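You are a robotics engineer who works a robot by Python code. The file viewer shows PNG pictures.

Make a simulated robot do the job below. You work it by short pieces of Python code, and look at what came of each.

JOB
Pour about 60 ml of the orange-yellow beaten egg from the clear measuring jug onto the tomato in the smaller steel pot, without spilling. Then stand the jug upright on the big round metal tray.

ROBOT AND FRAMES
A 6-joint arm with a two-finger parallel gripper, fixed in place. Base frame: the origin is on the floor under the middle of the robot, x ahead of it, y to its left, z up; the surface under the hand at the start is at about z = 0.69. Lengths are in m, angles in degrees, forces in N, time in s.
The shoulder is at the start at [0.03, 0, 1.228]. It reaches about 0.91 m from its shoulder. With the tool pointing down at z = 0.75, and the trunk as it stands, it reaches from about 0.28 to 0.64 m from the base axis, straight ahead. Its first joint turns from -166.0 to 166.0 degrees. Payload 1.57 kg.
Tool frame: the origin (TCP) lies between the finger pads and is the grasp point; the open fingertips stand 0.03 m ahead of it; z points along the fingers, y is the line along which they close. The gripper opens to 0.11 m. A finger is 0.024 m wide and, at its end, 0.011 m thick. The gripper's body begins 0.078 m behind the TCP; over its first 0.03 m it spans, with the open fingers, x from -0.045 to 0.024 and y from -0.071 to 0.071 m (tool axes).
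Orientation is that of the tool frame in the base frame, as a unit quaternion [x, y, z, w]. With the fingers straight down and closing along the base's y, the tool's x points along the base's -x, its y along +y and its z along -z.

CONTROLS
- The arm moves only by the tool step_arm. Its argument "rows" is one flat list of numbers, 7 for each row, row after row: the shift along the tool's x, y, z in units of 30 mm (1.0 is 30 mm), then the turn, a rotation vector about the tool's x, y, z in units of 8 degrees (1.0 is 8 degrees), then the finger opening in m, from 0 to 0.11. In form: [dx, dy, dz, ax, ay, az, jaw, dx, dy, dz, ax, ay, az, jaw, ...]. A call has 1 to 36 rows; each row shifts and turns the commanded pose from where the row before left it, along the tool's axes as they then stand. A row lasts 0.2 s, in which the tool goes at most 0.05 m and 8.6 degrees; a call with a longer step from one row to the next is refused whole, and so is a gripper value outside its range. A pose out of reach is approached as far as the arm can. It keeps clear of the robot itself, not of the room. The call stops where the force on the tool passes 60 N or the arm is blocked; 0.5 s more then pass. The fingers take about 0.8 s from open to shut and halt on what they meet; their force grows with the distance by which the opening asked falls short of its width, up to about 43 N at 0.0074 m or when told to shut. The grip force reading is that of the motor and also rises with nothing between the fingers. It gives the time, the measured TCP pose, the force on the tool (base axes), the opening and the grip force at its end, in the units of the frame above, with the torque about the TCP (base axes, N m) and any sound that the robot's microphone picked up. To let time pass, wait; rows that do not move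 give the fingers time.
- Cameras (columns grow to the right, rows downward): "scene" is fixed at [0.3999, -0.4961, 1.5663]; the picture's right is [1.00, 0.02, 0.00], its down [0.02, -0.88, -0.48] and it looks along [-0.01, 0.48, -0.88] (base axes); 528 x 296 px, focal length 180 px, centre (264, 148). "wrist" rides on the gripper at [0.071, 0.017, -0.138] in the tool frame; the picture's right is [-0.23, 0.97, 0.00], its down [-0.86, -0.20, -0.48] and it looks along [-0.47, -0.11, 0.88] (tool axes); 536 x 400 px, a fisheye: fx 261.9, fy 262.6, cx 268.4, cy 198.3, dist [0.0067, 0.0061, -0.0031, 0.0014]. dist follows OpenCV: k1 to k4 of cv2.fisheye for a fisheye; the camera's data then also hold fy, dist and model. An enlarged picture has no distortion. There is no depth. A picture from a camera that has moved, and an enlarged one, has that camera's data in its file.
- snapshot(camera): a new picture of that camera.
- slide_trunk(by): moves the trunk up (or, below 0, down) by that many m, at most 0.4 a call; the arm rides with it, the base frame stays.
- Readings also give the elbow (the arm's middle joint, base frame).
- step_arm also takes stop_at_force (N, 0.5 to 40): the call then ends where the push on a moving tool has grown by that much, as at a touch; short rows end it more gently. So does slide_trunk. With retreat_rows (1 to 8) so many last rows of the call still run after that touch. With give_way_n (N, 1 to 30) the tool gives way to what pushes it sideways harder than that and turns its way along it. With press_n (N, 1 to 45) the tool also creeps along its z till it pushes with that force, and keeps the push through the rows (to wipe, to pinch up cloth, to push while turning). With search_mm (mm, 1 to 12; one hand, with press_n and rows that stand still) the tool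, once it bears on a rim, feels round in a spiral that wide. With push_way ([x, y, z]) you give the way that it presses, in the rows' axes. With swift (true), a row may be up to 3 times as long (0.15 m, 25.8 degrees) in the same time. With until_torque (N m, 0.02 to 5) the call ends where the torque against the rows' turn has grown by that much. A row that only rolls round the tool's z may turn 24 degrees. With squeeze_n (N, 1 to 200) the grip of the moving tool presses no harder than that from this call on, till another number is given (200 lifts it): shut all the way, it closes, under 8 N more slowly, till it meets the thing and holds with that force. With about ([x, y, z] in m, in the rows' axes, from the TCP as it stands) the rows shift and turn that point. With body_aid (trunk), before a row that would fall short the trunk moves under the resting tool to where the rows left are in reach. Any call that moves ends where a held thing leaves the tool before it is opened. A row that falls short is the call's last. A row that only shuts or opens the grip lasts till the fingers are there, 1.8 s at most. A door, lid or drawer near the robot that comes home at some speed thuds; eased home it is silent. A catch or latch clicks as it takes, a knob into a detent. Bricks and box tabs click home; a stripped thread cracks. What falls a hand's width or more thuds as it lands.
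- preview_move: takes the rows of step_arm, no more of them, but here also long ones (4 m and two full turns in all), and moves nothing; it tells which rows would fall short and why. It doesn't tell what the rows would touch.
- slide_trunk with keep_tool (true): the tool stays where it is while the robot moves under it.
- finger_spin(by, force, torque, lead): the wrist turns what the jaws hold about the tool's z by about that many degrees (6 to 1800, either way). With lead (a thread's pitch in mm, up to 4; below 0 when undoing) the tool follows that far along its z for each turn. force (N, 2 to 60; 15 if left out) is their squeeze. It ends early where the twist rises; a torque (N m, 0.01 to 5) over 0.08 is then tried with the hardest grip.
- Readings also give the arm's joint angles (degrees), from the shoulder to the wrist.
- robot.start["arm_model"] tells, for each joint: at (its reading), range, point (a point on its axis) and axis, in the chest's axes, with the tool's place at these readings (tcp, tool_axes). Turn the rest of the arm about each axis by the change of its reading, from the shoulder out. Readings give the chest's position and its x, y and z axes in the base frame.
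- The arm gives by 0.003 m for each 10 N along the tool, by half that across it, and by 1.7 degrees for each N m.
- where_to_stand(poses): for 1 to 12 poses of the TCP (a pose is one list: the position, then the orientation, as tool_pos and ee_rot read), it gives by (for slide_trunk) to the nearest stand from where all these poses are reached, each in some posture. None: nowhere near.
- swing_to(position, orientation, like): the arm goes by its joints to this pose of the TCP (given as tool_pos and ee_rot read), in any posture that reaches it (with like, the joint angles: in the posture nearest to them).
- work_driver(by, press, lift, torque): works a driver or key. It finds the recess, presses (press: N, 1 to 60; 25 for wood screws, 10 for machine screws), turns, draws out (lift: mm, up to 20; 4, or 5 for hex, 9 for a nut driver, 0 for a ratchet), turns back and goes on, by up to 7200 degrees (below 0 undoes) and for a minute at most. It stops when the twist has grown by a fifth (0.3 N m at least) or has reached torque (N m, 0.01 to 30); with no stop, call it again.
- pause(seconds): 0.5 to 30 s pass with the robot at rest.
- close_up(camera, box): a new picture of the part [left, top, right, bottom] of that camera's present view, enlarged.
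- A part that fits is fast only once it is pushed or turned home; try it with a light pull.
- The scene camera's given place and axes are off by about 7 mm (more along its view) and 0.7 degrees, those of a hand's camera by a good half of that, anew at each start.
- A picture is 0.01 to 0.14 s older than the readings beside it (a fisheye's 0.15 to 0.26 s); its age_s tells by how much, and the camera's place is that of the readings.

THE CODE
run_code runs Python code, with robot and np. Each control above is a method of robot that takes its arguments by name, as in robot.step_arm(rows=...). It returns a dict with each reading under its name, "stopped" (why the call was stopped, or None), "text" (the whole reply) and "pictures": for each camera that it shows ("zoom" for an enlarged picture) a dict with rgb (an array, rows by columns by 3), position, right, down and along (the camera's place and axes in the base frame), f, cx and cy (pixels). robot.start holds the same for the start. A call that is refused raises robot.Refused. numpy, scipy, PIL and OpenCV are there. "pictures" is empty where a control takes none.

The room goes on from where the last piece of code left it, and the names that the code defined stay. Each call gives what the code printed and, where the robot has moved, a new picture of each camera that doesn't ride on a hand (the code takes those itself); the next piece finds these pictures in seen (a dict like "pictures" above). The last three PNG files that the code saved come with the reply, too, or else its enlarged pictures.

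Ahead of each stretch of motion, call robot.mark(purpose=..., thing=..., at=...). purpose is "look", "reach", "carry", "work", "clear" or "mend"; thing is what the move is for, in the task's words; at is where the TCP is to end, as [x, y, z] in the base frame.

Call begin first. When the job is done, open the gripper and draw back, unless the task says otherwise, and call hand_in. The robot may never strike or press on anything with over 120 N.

Request:
begin()

```text
The code runs in /workdir/runs/start0.
clock: 0.0
tool_pos: [0.2391, -0.3016, 1.2086]
ee_rot: [0.001, 1.0, 0.001, 0.0]
wrist_force: [0.5, -0.6, 0.4]
moment: [0.0, 0.01, 0.0]
finger_gap: 0.1102
finger_force: 0.0
joint angles: [55.3, 5.6, 0.0, 111.8, -20.5, 73.7, -75.9]
elbow: [0.0675, -0.0575, 1.5661]
trunk travel left (down, up): [-0.222, 0.368]
chest position: [0.0011, 0.0003, 1.2281]
chest axes: [[1.0, 0.0002, 0.0], [-0.0002, 1.0, 0.0], [0.0, 0.0, 1.0]]
at 0 s; pictures: scene
```

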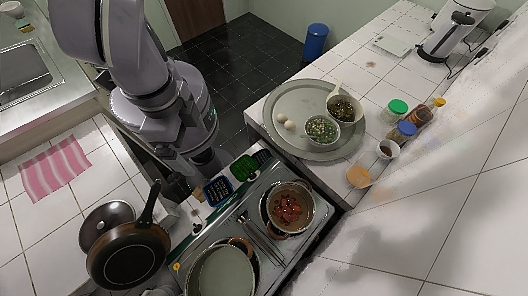

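```python
from PIL import Image
import cv2
print(robot.start.keys())
print({k:v for k,v in robot.start.items() if k not in('pictures','text')})
p=robot.start['pictures']['scene']
print({k:v for k,v in p.items() if k!='rgb'})
def save(rgb,name,s=1):
    im=Image.fromarray(np.asarray(rgb).astype(np.uint8))
    if s!=1: im=im.resize((int(im.width*s),int(im.height*s)),Image.LANCZOS)
    im.save(name)
save(p['rgb'],'s0.png',3)
z=robot.close_up(camera='scene',box=[240,60,460,250])
print(z['text'])
zz=z['pictures']['zoom']; print(zz['rgb'].shape,{k:v for k,v in zz.items() if k!='rgb'})
save(zz['rgb'],'z0.png')
w=robot.snapshot(camera='wrist')
w0=w['pictures']['wrist'];print({k:v for k,v in w0.items() if k!='rgb'})
save(w0['rgb'],'w0.png',2)
```

```text
dict_keys(['stopped', 'text', 'clock', 'tool_pos', 'ee_rot', 'wrist_force', 'moment', 'finger_gap', 'finger_force', 'joint angles', 'elbow', 'trunk travel left (down, up)', 'chest position', 'chest axes', 'pictures', 'arm_model'])
{'stopped': None, 'clock': 0.0, 'tool_pos': [0.2391, -0.3016, 1.2086], 'ee_rot': [0.001, 1.0, 0.001, 0.0], 'wrist_force': [0.5, -0.6, 0.4], 'moment': [0.0, 0.01, 0.0], 'finger_gap': 0.1102, 'finger_force': 0.0, 'joint angles': [55.3, 5.6, 0.0, 111.8, -20.5, 73.7, -75.9], 'elbow': [0.0675, -0.0575, 1.5661], 'trunk travel left (down, up)': [-0.222, 0.368], 'chest position': [0.0011, 0.0003, 1.2281], 'chest axes': [[1.0, 0.0002, 0.0], [-0.0002, 1.0, 0.0], [0.0, 0.0, 1.0]], 'arm_model': {'at': [55.31, 5.62, 0.0, 111.8, -20.54, 73.7, -75.87], 'range': [[-164.0, 164.0], [-84.0, 118.0], [0.0, 0.0], [2.0, 147.0], [-164.0, 164.0], [-164.0, 164.0], [-172.0, 172.0]], 'point': [[0.03, 0.0, -0.1619], [0.03, 0.0, 0.0], [0.0357, -0.0083, 0.1025], [0.0698, -0.0575, 0.338], [0.1306, -0.1453, 0.3237], [0.2394, -0.3026,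 0.2245], [0.2394, -0.3026, 0.1545]], 'axis': [[0.0, 0.0, -1.0], [0.8222, 0.5691, 0.0], [0.0, 0.0, 0.0], [0.8222, 0.5691, 0.0], [0.5052, -0.7298, -0.4606], [0.8397, 0.2115, -0.5001], [0.0001, 0.0, -1.0]], 'slides': [False, False, False, False, False, False, False], 'tcp': [0.2394, -0.3026, -0.0185], 'tool_axes': [[-1.0, -0.0002, -0.0001], [-0.0002, 1.0, 0.0], [0.0001, 0.0, -1.0]]}}
{'position': array([ 0.3999, -0.4961,  1.5663]), 'right': array([0.9998, 0.0196, 0.    ]), 'down': array([ 0.0172, -0.876 , -0.4819]), 'along': array([-0.0094,  0.4818, -0.8762]), 'f': 180.3, 'cx': 264.0, 'cy': 148.0, 'age_s': 0.045}
1.56 times; it has an f, cx and cy of its own
(296, 528, 3) {'position': array([ 0.3999, -0.4961,  1.5663]), 'right': array([0.9998, 0.0196, 0.    ]), 'down': array([ 0.0172, -0.876 , -0.4819]), 'along': array([-0.0094,  0.4818, -0.8762]), 'f': 280.9, 'cx': 130.0, 'cy': 137.1, 'age_s': 0.045}
{'position': array([ 0.1664, -0.2853,  1.3487]), 'right': array([ 2.261e-01,  9.741e-01, -9.000e-04]), 'down': array([ 0.8557, -0.1981,  0.4782]), 'along': array([ 0.4656, -0.1089, -0.8782]), 'f': 261.9, 'cx': 268.4, 'cy': 198.3, 'fy': 262.6, 'dist': array([ 0.0067,  0.0061, -0.0031,  0.0014]), 'model': 'fisheye', 'age_s': 0.21}
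at 0 s; pictures: s0.png, z0.png, w0.png
```

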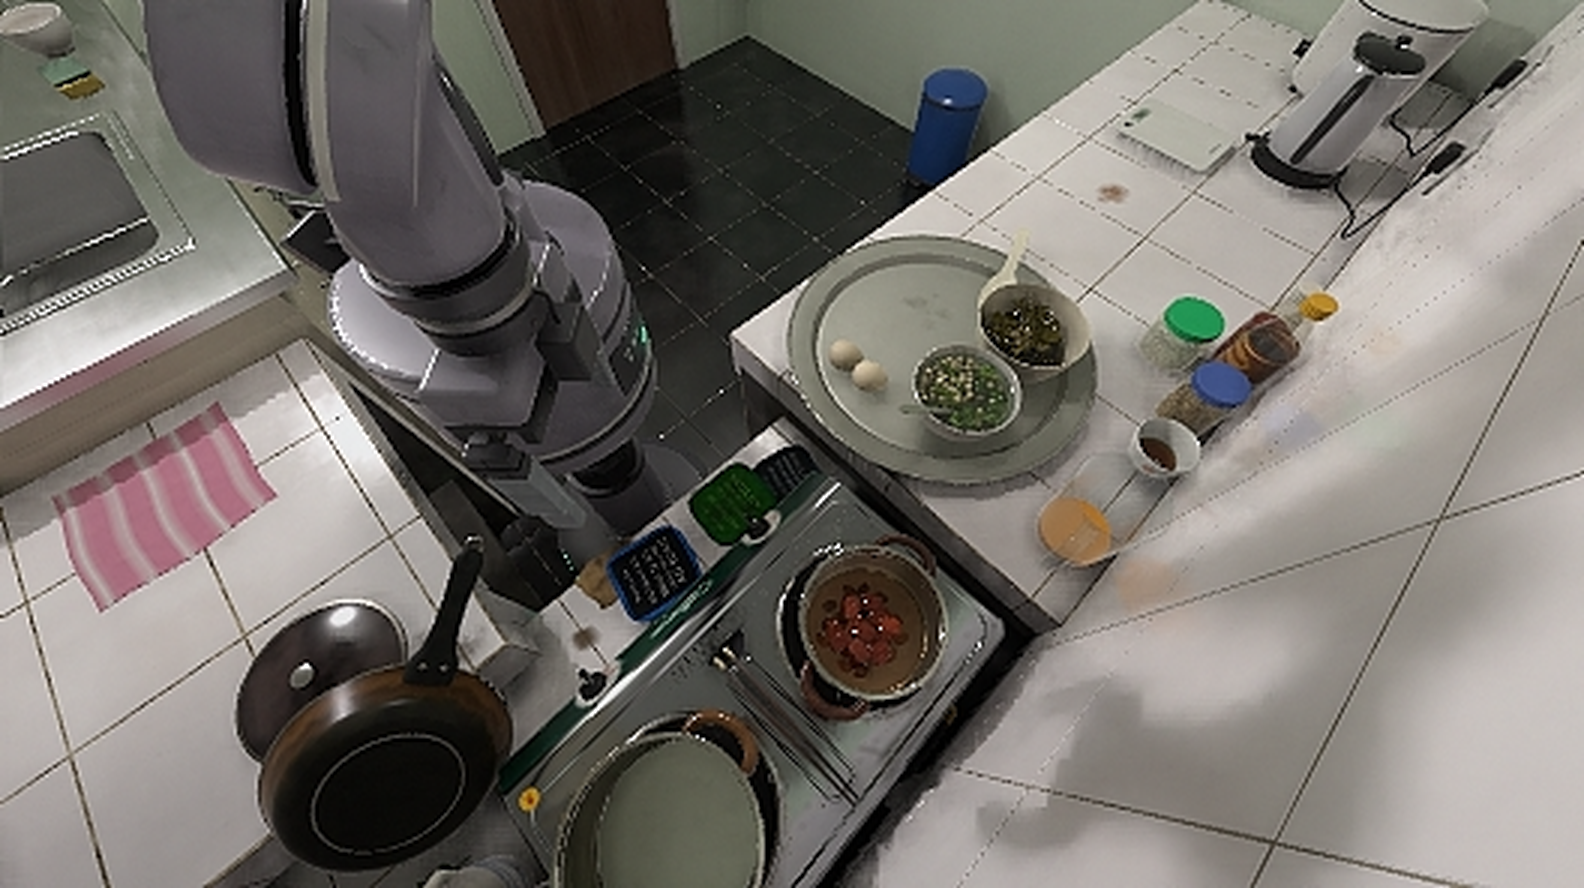

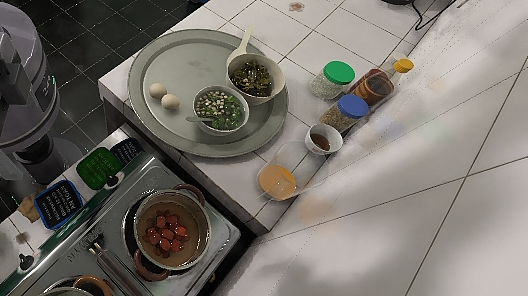

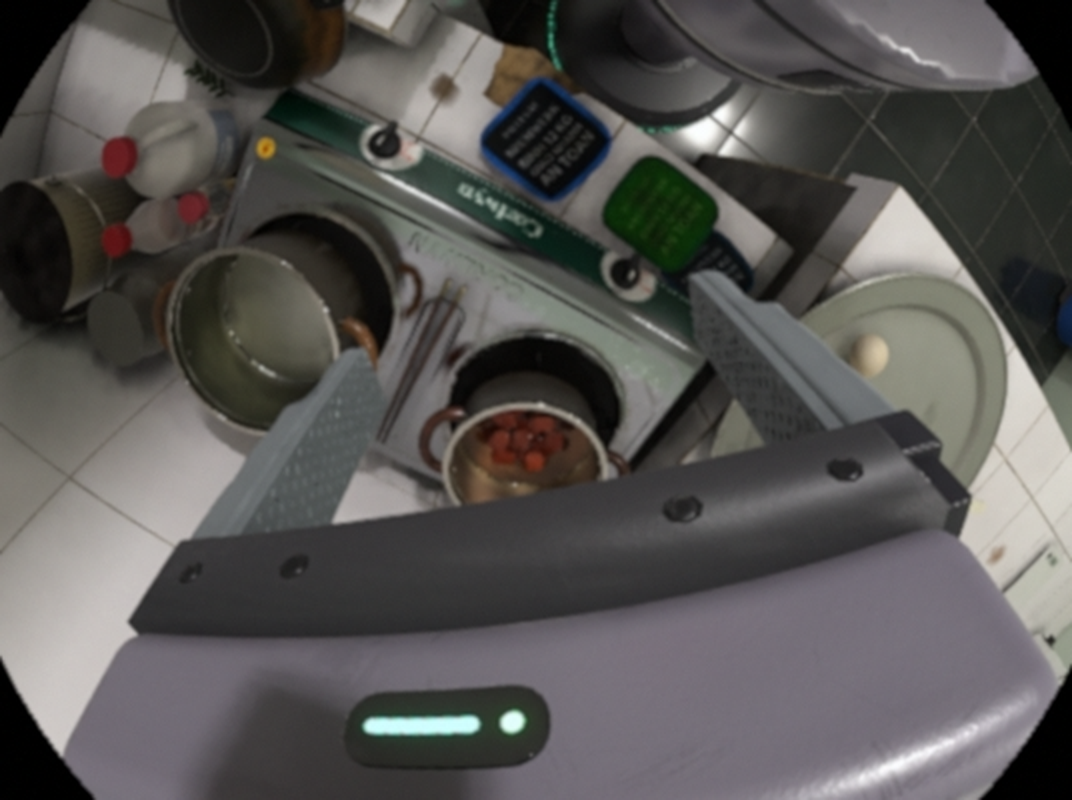

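```python
def zoom(cam,box,name,s=2):
    z=robot.close_up(camera=cam,box=box)['pictures']['zoom']
    save(z['rgb'],name,s); return z
zj=zoom('scene',[326,142,414,192],'zj.png',3)
zp=zoom('scene',[240,172,350,244],'zp.png',3)
zt=zoom('scene',[240,70,400,170],'zt.png',3)
for z in (zj,zp,zt): print(z['f'],z['cx'],z['cy'],z['rgb'].shape)
```

```text
1067.2 -363.5 35.5 (296, 528, 3)
741.1 136.6 -98.7 (296, 528, 3)
533.6 98.2 230.9 (296, 528, 3)
at 0 s; pictures: zj.png, zp.png, zt.png
```

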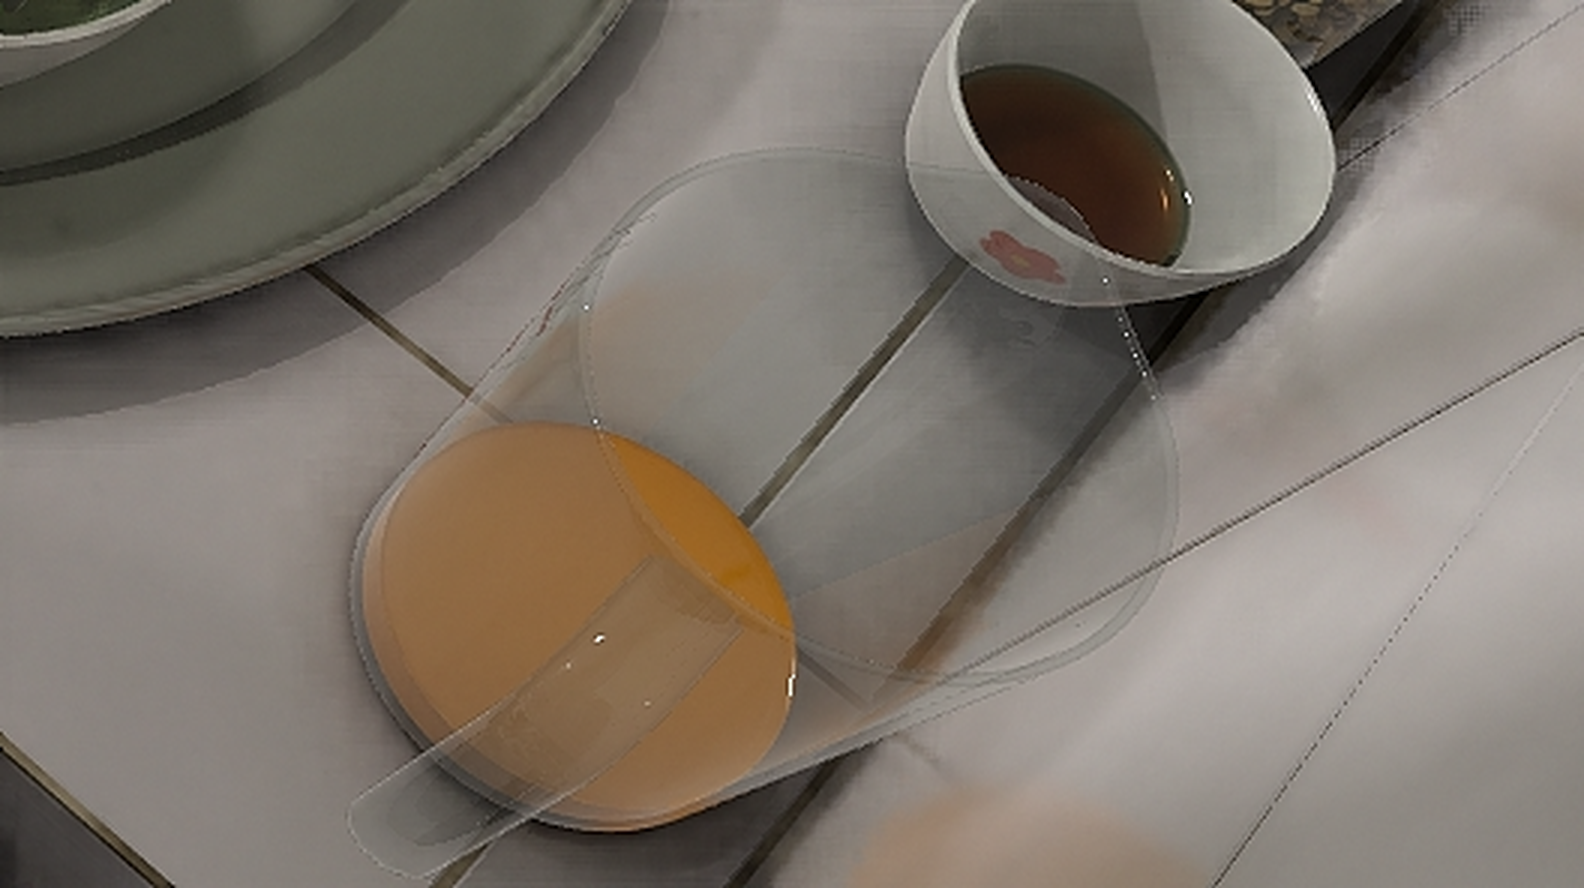

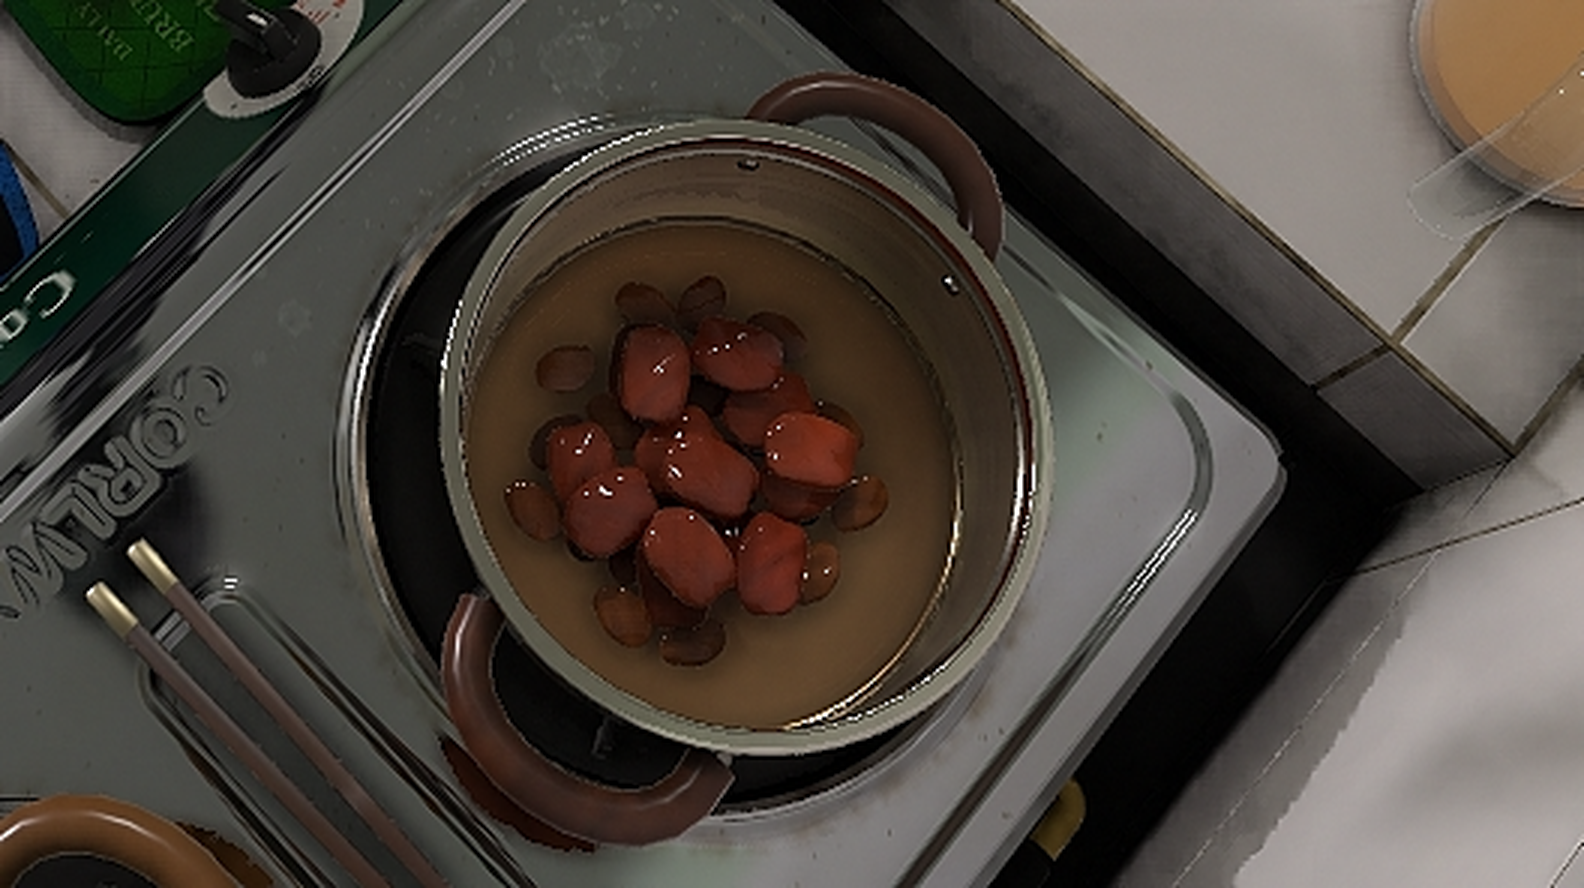

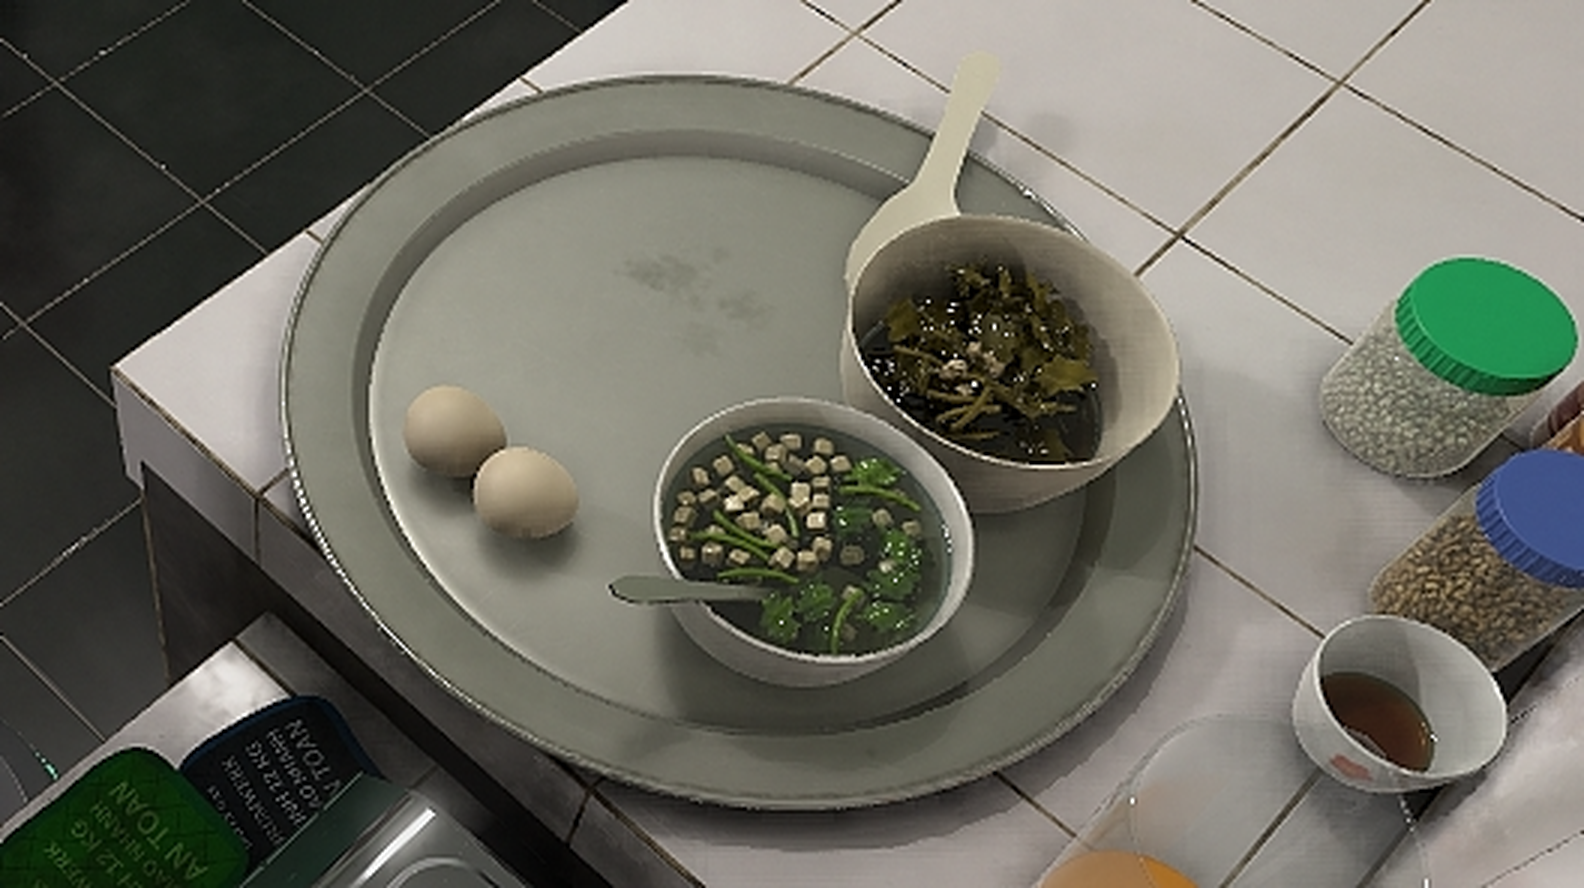

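```python
def ray(p,u,v):
    if p.get('model')=='fisheye':
        K=np.array([[p['f'],0,p['cx']],[0,p['fy'],p['cy']],[0,0,1.]])
        xy=cv2.fisheye.undistortPoints(np.array([[[u,v]]],float),K,np.array(p['dist'],float))[0,0]
    else: xy=((u-p['cx'])/p['f'],(v-p['cy'])/p.get('fy',p['f']))
    d=p['right']*xy[0]+p['down']*xy[1]+p['along']
    return np.array(p['position'],float),d/np.linalg.norm(d)
def S(u,v,s=3): return ((u+.5)/s-.5,(v+.5)/s-.5)
def onz(p,uv,z):
    o,d=ray(p,*uv); return o+d*(z-o[2])/d[2]
def tri(*obs):
    A=np.zeros((3,3));b=np.zeros(3);R=[ray(p,*uv) for p,uv in obs]
    for o,d in R:
        M=np.eye(3)-np.outer(d,d);A+=M;b+=M@o
    x=np.linalg.solve(A,b)
    return x,[float(np.linalg.norm(np.cross(x-o,d))) for o,d in R]
def proj(p,X):
    X=np.atleast_2d(X)-p['position']
    c=np.stack([X@p['right'],X@p['down'],X@p['along']],1)
    if p.get('model')=='fisheye':
        r=np.hypot(c[:,0],c[:,1]);th=np.arctan2(r,c[:,2]);k=p['dist']
        td=th*(1+k[0]*th**2+k[1]*th**4+k[2]*th**6+k[3]*th**8)
        return np.stack([p['cx']+p['f']*td*c[:,0]/r,p['cy']+p['fy']*td*c[:,1]/r],1)
    return np.stack([p['cx']+p['f']*c[:,0]/c[:,2],p['cy']+p.get('fy',p['f'])*c[:,1]/c[:,2]],1)
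np.set_printoptions(precision=4,suppress=True,linewidth=150)
s0=p
wa=zoom('wrist',[360,70,520,220],'wa.png',2)
wb=zoom('wrist',[195,160,335,265],'wb.png',2)
for z in (wa,wb): print({k:v for k,v in z.items() if k!='rgb'},z['rgb'].shape)
zj2=zoom('scene',[326,146,414,196],'zj2.png',3)
```

```text
{'position': array([ 0.1664, -0.2853,  1.3487]), 'right': array([ 0.2261,  0.9741, -0.0009]), 'down': array([ 0.8557, -0.1981,  0.4782]), 'along': array([ 0.4656, -0.1089, -0.8782]), 'f': 432.6, 'cx': -158.3, 'cy': 418.2, 'age_s': 0.21} (536, 536, 3)
{'position': array([ 0.1664, -0.2853,  1.3487]), 'right': array([ 0.2261,  0.9741, -0.0009]), 'down': array([ 0.8557, -0.1981,  0.4782]), 'along': array([ 0.4656, -0.1089, -0.8782]), 'f': 957.6, 'cx': 281.5, 'cy': 212.5, 'age_s': 0.21} (536, 536, 3)
at 0 s; pictures: wa.png, wb.png, zj2.png
```

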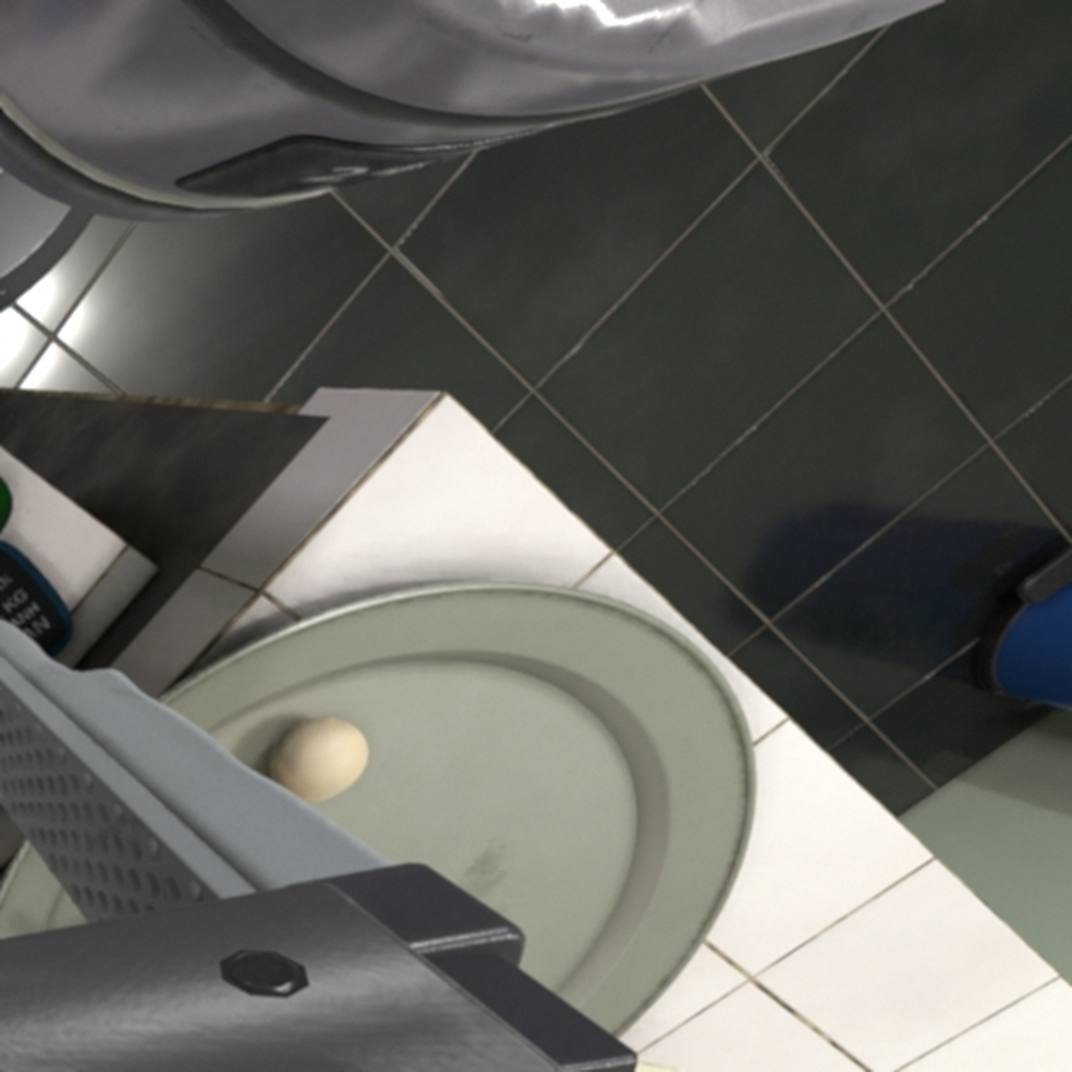

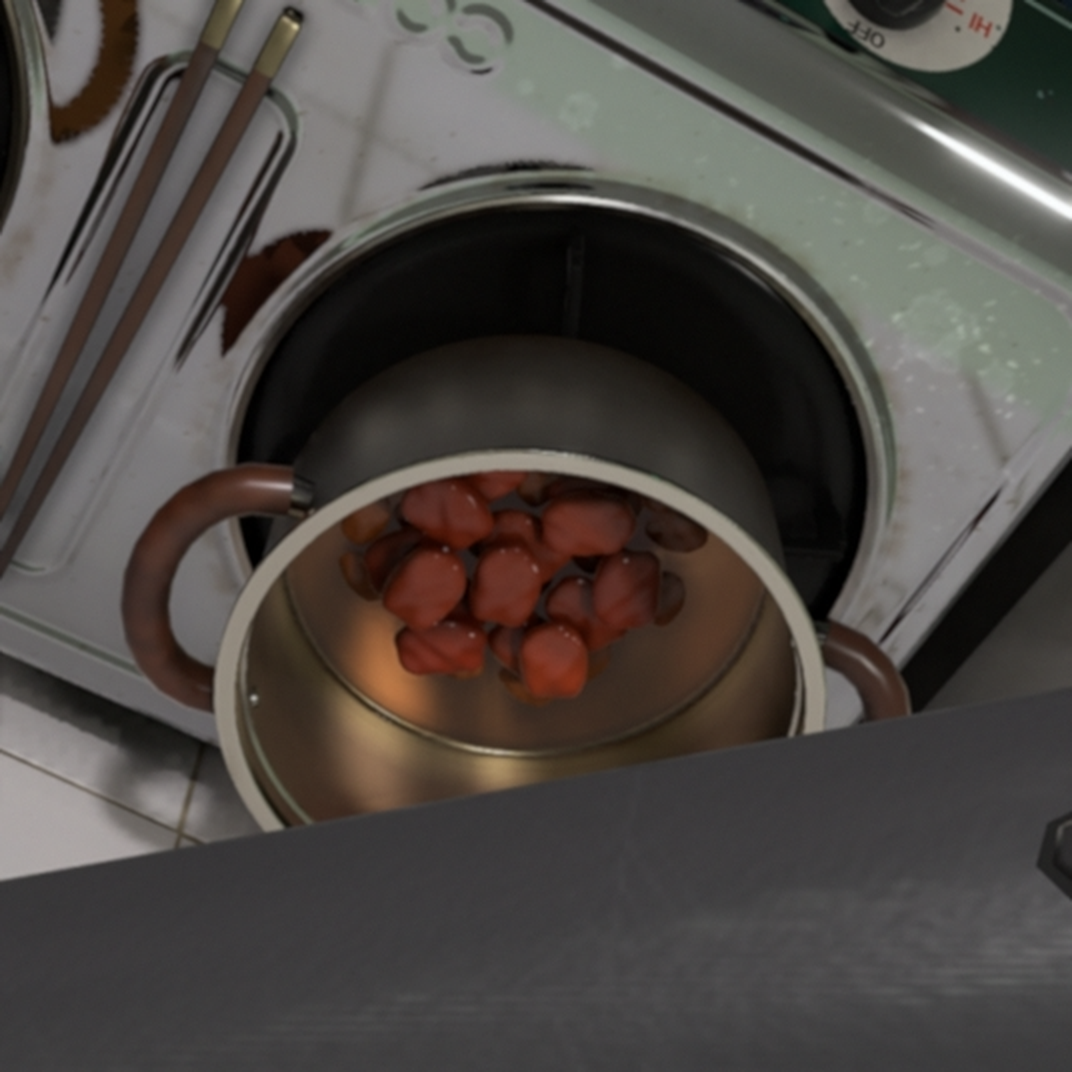

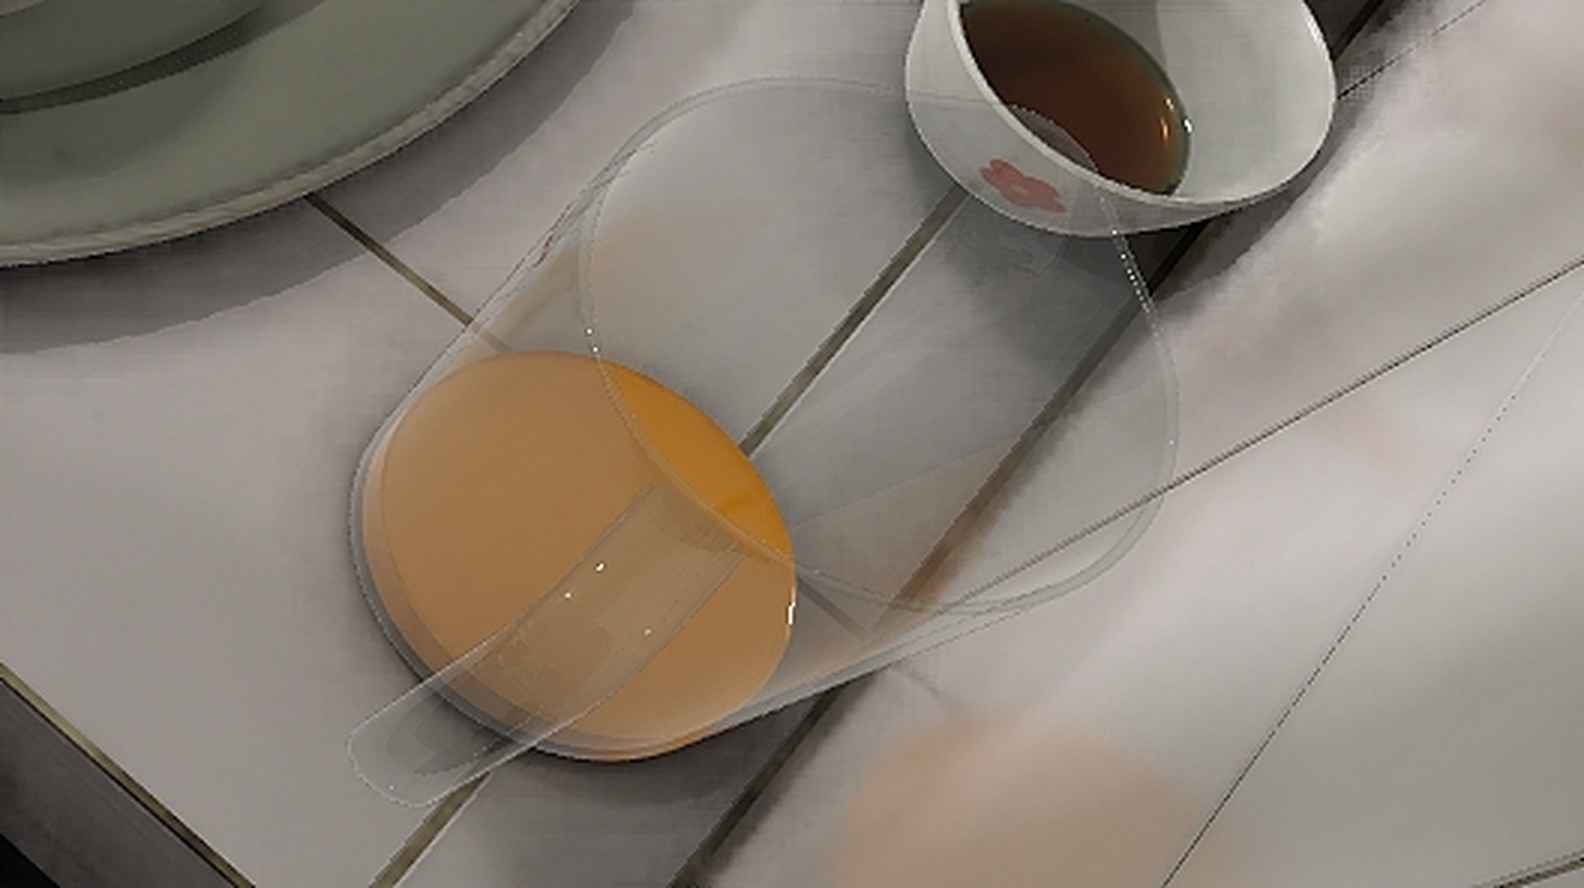

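```python
pairs={'corner':((zt,S(113,369)),(wa,S(445,393,2))),
'grout1':((zt,S(259,494)),(wa,S(260,591,2))),
'grout2':((zt,S(306,230)),(wa,S(613,553,2))),
'grout3':((zt,S(522,77)),(wa,S(788,718,2))),
'cross':((zt,S(855,34)),(wa,S(752,978,2))),
'egg':((zt,S(454,431)),(wa,S(319,758,2))),
'stain':((zt,S(660,272)),(wa,S(487,865,2))),
'chop1':((zp,S(92,589)),(wb,S(232,-5,2))),
'chop1b':((zp,S(130,630)),(wb,S(211,47,2))),
'chop2':((zp,S(135,545)),(wb,S(293,12,2))),
'chop2b':((zp,S(171,585)),(wb,S(263,75,2))),
'tom':((zp,S(810,448)),(wb,S(553,657,2))),
'tomc':((zp,S(710,475)),(wb,S(505,583,2))),
}
for k,v in pairs.items(): print(k,*tri(*v))
```

```text
corner [0.2764 0.1296 0.8129] [0.008108452020399838, 0.008108452020399986]
grout1 [0.3663 0.0372 0.8156] [0.008402136150487282, 0.008402136150487264]
grout2 [0.3914 0.247  0.8104] [0.008381061744320477, 0.008381061744320474]
grout3 [0.5376 0.3985 0.8035] [0.008694987121626713, 0.008694987121626719]
cross [0.7715 0.4462 0.8055] [0.007293169041871537, 0.007293169041871607]
egg [0.4776 0.0696 0.8364] [0.0070213541850771095, 0.007021354185077212]
stain [0.6155 0.2235 0.8032] [0.007734905251849879, 0.007734905251849965]
chop1 [ 0.295  -0.4076  0.8191] [0.004030108662736872, 0.004030108662736831]
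chop1b [ 0.3081 -0.4188  0.8174] [0.0035327198459533665, 0.003532719845953267]
chop2 [ 0.3061 -0.3936  0.8106] [0.004675207133051008, 0.004675207133050979]
chop2b [ 0.3196 -0.4061  0.8183] [0.004272286452293263, 0.004272286452293296]
tom [ 0.5194 -0.3664  0.844 ] [0.005139007771695226, 0.005139007771695047]
tomc [ 0.4878 -0.3748  0.8444] [0.004783907035146884, 0.004783907035146862]
at 0 s; pictures: none, as the robot has not moved
```

```python
from scipy.optimize import least_squares
from scipy.spatial.transform import Rotation as Rot
def circ(P):
    P=np.array(P)[:,:2];A=np.c_[2*P,np.ones(len(P))];s=np.linalg.lstsq(A,(P**2).sum(1),rcond=None)[0]
    r=np.sqrt(s[2]+s[0]**2+s[1]**2);return s[:2],r,np.std(np.linalg.norm(P-s[:2],axis=1))
rim=[(800,75),(720,86),(650,122),(602,180),(580,260),(588,340),(620,420),(680,495),(790,570),(880,603),(970,613),(1060,600),(1130,555),(1168,495),(1180,420),(1170,350)]
base=[(349,520),(356,580),(380,635),(420,685),(480,730),(550,755),(356,470)]
liq=[(540,351),(470,362),(415,398),(387,450),(381,510),(400,585),(440,645),(500,695),(570,728),(640,738),(710,722),(765,683),(793,620),(794,560),(770,490),(730,437),(670,388),(610,362)]
for z in (0.80,0.81,0.82): print('base',z,circ([onz(zj2,S(*q),z) for q in base]))
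for z in (0.82,0.83,0.84,0.85): print('liq',z,circ([onz(zj2,S(*q),z) for q in liq]))
for z in (0.90,0.92,0.93,0.94,0.95,0.96): print('rim',z,circ([onz(zj2,S(*q),z) for q in rim]), 'spout',onz(zj2,S(1058,122),z),'hroot',onz(zj2,S(652,485),z),onz(zj2,S(742,553),z))
prim=[(720,119),(600,145),(505,225),(455,330),(441,420),(460,535),(520,640),(620,715),(770,756),(900,730),(1000,645),(1045,540),(1053,440),(1030,330),(970,230),(870,152)]
prw=[(535,449),(430,460),(330,503),(255,573),(220,650),(216,720),(240,795),(640,470),(730,518),(795,590),(823,670),(824,725)]
for z in (0.88,0.89,0.90,0.91,0.92): print('pot',z,circ([onz(zp,S(*q),z) for q in prim]),circ([onz(wb,S(*q,2),z) for q in prw]))
# wall foot, counter edge
for q in [(700,870),(870,675),(1150,330),(1400,10)]: print('wall',onz(zj2,S(*q),0.81))
for q in [(1005,0),(1395,340),(1515,452)]: print('edge',onz(zp,S(*q),0.81))
```

```text
base 0.8 (array([ 0.805 , -0.2181]), np.float64(0.04959664352567334), np.float64(0.0002909473127860185))
base 0.81 (array([ 0.7997, -0.2218]), np.float64(0.048949421242936005), np.float64(0.000287150531984978))
base 0.82 (array([ 0.7944, -0.2254]), np.float64(0.04830219896020886), np.float64(0.00028335375118386855))
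liq 0.82 (array([ 0.8051, -0.2178]), np.float64(0.049748202719312275), np.float64(0.00027922237815365724))
liq 0.83 (array([ 0.7996, -0.2216]), np.float64(0.04908160479998526), np.float64(0.0002754809554261593))
liq 0.84 (array([ 0.7942, -0.2253]), np.float64(0.04841500688065799), np.float64(0.00027173953269864925))
liq 0.85 (array([ 0.7888, -0.229 ]), np.float64(0.04774840896133437), np.float64(0.00026799810997113027))
rim 0.9 (array([ 0.8381, -0.1979]), np.float64(0.0656118705131337), np.float64(0.0005204426418805278)) spout [ 0.8958 -0.1427  0.9   ] hroot [ 0.7789 -0.2351  0.9   ] [ 0.7948 -0.2505  0.9   ]
rim 0.92 (array([ 0.8249, -0.2069]), np.float64(0.06364243120612251), np.float64(0.0005048207705949221)) spout [ 0.8809 -0.1533  0.92  ] hroot [ 0.7676 -0.2429  0.92  ] [ 0.7829 -0.2579  0.92  ]
rim 0.93 (array([ 0.8184, -0.2114]), np.float64(0.06265771155262555), np.float64(0.000497009834952086)) spout [ 0.8735 -0.1586  0.93  ] hroot [ 0.7619 -0.2468  0.93  ] [ 0.777  -0.2615  0.93  ]
rim 0.94 (array([ 0.8118, -0.2158]), np.float64(0.06167299189911166), np.float64(0.0004891988993092935)) spout [ 0.866  -0.1639  0.94  ] hroot [ 0.7562 -0.2507  0.94  ] [ 0.771  -0.2652  0.94  ]
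rim 0.95 (array([ 0.8052, -0.2203]), np.float64(0.06068827224560959), np.float64(0.00048138796366648234)) spout [ 0.8586 -0.1692  0.95  ] hroot [ 0.7505 -0.2547  0.95  ] [ 0.7651 -0.2689  0.95  ]
rim 0.96 (array([ 0.7986, -0.2248]), np.float64(0.05970355259209827), np.float64(0.00047357702802368123)) spout [ 0.8511 -0.1745  0.96  ] hroot [ 0.7448 -0.2586  0.96  ] [ 0.7592 -0.2726  0.96  ]
pot 0.88 (array([ 0.498 , -0.3599]), np.float64(0.09220701840770397), np.float64(0.0007200448706110736)) (array([ 0.5097, -0.3788]), np.float64(0.09259510148843311), np.float64(0.0002298318852617121))
pot 0.89 (array([ 0.4966, -0.3619]), np.float64(0.09086348032803243), np.float64(0.0007095531779021925)) (array([ 0.5023, -0.3768]), np.float64(0.09061952859556797), np.float64(0.0002249282819917746))
pot 0.9 (array([ 0.4951, -0.3639]), np.float64(0.08951994224836379), np.float64(0.0006990614851933151)) (array([ 0.495 , -0.3748]), np.float64(0.08864395570270991), np.float64(0.00022002467872183216))
pot 0.91 (array([ 0.4937, -0.3659]), np.float64(0.0881764041686946), np.float64(0.0006885697924844194)) (array([ 0.4877, -0.3728]), np.float64(0.08666838280984483), np.float64(0.00021512107545190943))
pot 0.92 (array([ 0.4923, -0.3679]), np.float64(0.08683286608902607), np.float64(0.0006780780997755259)) (array([ 0.4804, -0.3708]), np.float64(0.08469280991698436), np.float64(0.00021021747218198124))
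wall [ 0.8181 -0.2963  0.81  ]
wall [ 0.8712 -0.2479  0.81  ]
wall [ 0.9681 -0.1549  0.81  ]
wall [ 1.0657 -0.0589  0.81  ]
edge [ 0.6091 -0.1978  0.81  ]
edge [ 0.7267 -0.3169  0.81  ]
edge [ 0.759  -0.3525  0.81  ]
at 0 s; pictures: none, as the robot has not moved
```

```python
am=robot.start['arm_model']
Q0=np.array(am['at']);PT=np.array(am['point']);AX=np.array(am['axis']);RG=np.array(am['range'])
IDX=[0,1,3,4,5,6]
def fk(q,chest=np.array([0.0011,0.0003,1.2281]),allp=False):
    R=np.eye(3);t=np.zeros(3);pts=[]
    for i in range(7):
        pts.append(R@PT[i]+t+chest)
        if i==2: continue
        Ri=Rot.from_rotvec(AX[i]/np.linalg.norm(AX[i])*np.radians(q[i]-Q0[i])).as_matrix()
        t=t+R@(PT[i]-Ri@PT[i]);R=R@Ri
    P=R@np.array(am['tcp'])+t+chest;M=R@np.array(am['tool_axes']).T
    return (P,M,np.array(pts)) if allp else (P,M)
def ik(P,M,q0,chest=np.array([0.0011,0.0003,1.2281])):
    def full(x):
        q=np.zeros(7);q[IDX]=x;return q
    def f(x):
        p_,m_=fk(full(x),chest);return np.r_[(p_-P)*3,Rot.from_matrix(m_.T@M).as_rotvec()]
    s=least_squares(f,np.clip(np.array(q0,float)[IDX],RG[IDX,0]+.01,RG[IDX,1]-.01),bounds=(RG[IDX,0],RG[IDX,1]))
    return full(s.x),np.linalg.norm(s.fun)
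def allik(P,M,n=25,**k):
    out=[];rs=np.random.RandomState(0)
    for i in range(n):
        q=rs.uniform(RG[:,0],RG[:,1]);q[0]=-np.degrees(np.arctan2(P[1],P[0]));q[1]=40;q[3]=90
        q,e=ik(P,M,q,**k)
        if e<1e-3 and not any(np.abs(q-o).max()<2 for o in out): out.append(q)
    return out
def ori(h,phi):
    h,phi=np.radians([h,phi])
    z=np.array([np.cos(h)*np.cos(phi),np.sin(h)*np.cos(phi),-np.sin(phi)]);x=np.array([np.cos(h)*np.sin(phi),np.sin(h)*np.sin(phi),np.cos(phi)])
    return np.c_[x,np.cross(z,x),z]
def hv(h): return np.array([np.cos(np.radians(h)),np.sin(np.radians(h)),0])
print(fk(Q0))
for phi in (15,30,45):
    M=ori(-46,phi)
    print('grasp',phi,allik(np.array([0.73,-0.29,0.905]),M,n=10))
    for h in (-46,-70,-20):
        Mp=Rot.from_rotvec(-hv(h)*np.radians(82)).as_matrix()@ori(h,phi)
        print('  pour',h,allik(np.array([0.497,-0.368,1.1])-0.04*hv(h+90),Mp,n=10))
    print('  place',allik(np.array([0.56,0.09,0.91]),ori(0,phi),n=10))
```

```text
(array([ 0.2405, -0.3023,  1.2096]), array([[-1.    , -0.0002,  0.0001],
       [-0.0002,  1.    ,  0.    ],
       [-0.0001,  0.    , -1.    ]]))
grasp 15 [array([  12.7827,   86.5202,    0.    ,   60.1387, -150.3419,   56.8439,  -38.7809]), array([ 12.7675,  86.5224,   0.    ,  60.1162,  59.9769, -56.8341, 171.4887])]
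  pour -46 [array([ 29.9808,  50.6365,   0.    , 121.4571,  60.9336, -97.4081, 123.2988])]
  pour -70 [array([ 19.0197,  54.1131,   0.    , 108.2723,  96.9473, -97.0632, 111.0126]), array([  19.0313,   54.111 ,    0.    ,  108.2988, -142.0904,   97.071 , -127.9901])]
  pour -20 [array([  46.5728,   50.625 ,    0.    ,  121.5126,  138.9947,   96.1838, -109.789 ]), array([ 46.5492,  50.6233,   0.    , 121.5243,  17.2878, -96.1962, 128.4785])]
  place [array([ -16.9654,   73.5672,    0.    ,  118.7431,   49.5157, -105.0305, -143.3099]), array([-16.9365,  73.5673,   0.    , 118.7463, 163.2573, 105.0369, -29.5487])]
grasp 30 [array([  14.1179,   79.9659,    0.    ,   61.5998, -129.6163,   37.0362,  -47.8891]), array([ 14.1063,  79.9691,   0.    ,  61.5689,  69.4508, -37.0276, 151.0856])]
  pour -46 [array([ 23.1158,  51.5699,   0.    , 113.0957,  81.8026, -91.7675, 111.7708]), array([  23.1322,   51.5681,    0.    ,  113.118 , -152.7974,   91.7781, -122.7934])]
  pour -70 [array([ 16.9582,  57.8697,   0.    ,  94.1796, 116.3073, -99.9999,  99.8193]), array([  16.9628,   57.8672,    0.    ,   94.2103, -125.2994,   99.9996, -141.7551])]
  pour -20 [array([ 36.7575,  49.2915,   0.    , 121.8042,  40.8407, -92.3796, 122.4365])]
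  place [array([ -15.7406,   63.1944,    0.    ,  121.9192,   36.6032,  -76.6288, -156.9004])]
grasp 45 [array([ 16.0491,  78.2665,   0.    ,  53.8466, -78.5335,  25.1935, -93.3198]), array([ 16.0518,  78.2714,   0.    ,  53.805 , 114.3028, -25.2047,  99.3536])]
  pour -46 [array([ 19.321 ,  54.6915,   0.    , 100.654 , 102.7567, -92.1733,  99.2196]), array([  19.3294,   54.6891,    0.    ,  100.6834, -132.1657,   92.1774, -135.6656])]
  pour -70 [array([  17.0532,   64.0163,    0.    ,   76.613 , -116.1141,  110.1576, -158.8898]), array([  17.0531,   64.019 ,    0.    ,   76.582 ,  135.1293, -110.1647,   92.3288])]
  pour -20 [array([ 28.2135,  49.5762,   0.    , 116.5993,  63.6493, -87.2198, 112.6267])]
  place [array([ -14.1109,   55.2117,    0.    ,  119.5052,   27.6999,  -46.4115, -169.8975])]
at 0 s; pictures: none, as the robot has not moved
```

```python
trayin=[(670,155),(560,175),(460,232),(395,315),(370,400),(385,500),(440,600),(540,680),(650,720),(780,738),(780,162),(870,195)]
trayout=[(680,72),(520,97),(400,163),(310,265),(279,400),(310,530),(400,660),(560,768),(780,810),(1000,770),(1130,665),(1197,490),(850,97)]
print('in',circ([onz(zt,S(*q),0.813) for q in trayin]))
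for z in (0.82,0.83,0.84): print('out',z,circ([onz(zt,S(*q),z) for q in trayout]))
b1=[(790,396),(700,422),(654,500),(680,590),(750,648),(840,665),(930,637),(974,550),(945,470),(870,415)]
b2=[(980,214),(900,233),(850,305),(868,385),(940,447),(1040,468),(1130,445),(1181,370),(1150,290),(1070,232)]
for z in (0.86,0.88,0.90): print('bowls',z,circ([onz(zt,S(*q),z) for q in b1]),circ([onz(zt,S(*q),z) for q in b2]))
print('eggs',onz(zt,S(454,431),0.835),onz(zt,S(526,492),0.835))
print('spoon end',onz(zt,S(610,590),0.89),'paddle',onz(zt,S(847,265),0.82),onz(zt,S(910,185),0.825),onz(zt,S(980,55),0.84))
zb=zoom('scene',[130,200,300,296],'zb.png',3)
wc=zoom('wrist',[70,95,220,230],'wc.png',2)
```

```text
in (array([0.6474, 0.1104]), np.float64(0.21649611368390928), np.float64(0.002349784859907054))
out 0.82 (array([0.6461, 0.1245]), np.float64(0.271356991048239), np.float64(0.003212676869009069))
out 0.83 (array([0.6428, 0.1162]), np.float64(0.26772096008149376), np.float64(0.003169628806982952))
out 0.84 (array([0.6395, 0.1079]), np.float64(0.2640849291147477), np.float64(0.0031265807449568335))
bowls 0.86 (array([0.6662, 0.0007]), np.float64(0.086109762473219), np.float64(0.0010243050565655572)) (array([0.7986, 0.1351]), np.float64(0.09464141690896355), np.float64(0.0017137794833509776))
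bowls 0.88 (array([ 0.6587, -0.0134]), np.float64(0.08367142855071535), np.float64(0.0009953002411453081)) (array([0.7873, 0.1172]), np.float64(0.09196149571658309), np.float64(0.0016652511106098715))
bowls 0.9 (array([ 0.6511, -0.0274]), np.float64(0.08123309462820676), np.float64(0.0009662954257251006)) (array([0.776 , 0.0993]), np.float64(0.089281574524201), np.float64(0.001616722737868828))
eggs [0.4794 0.0796 0.835 ] [0.5186 0.0375 0.835 ]
spoon end [ 0.5486 -0.062   0.89  ] paddle [0.7299 0.2262 0.82  ] [0.7781 0.291  0.825 ] [0.8366 0.3956 0.84  ]
at 0 s; pictures: zb.png, wc.png
```

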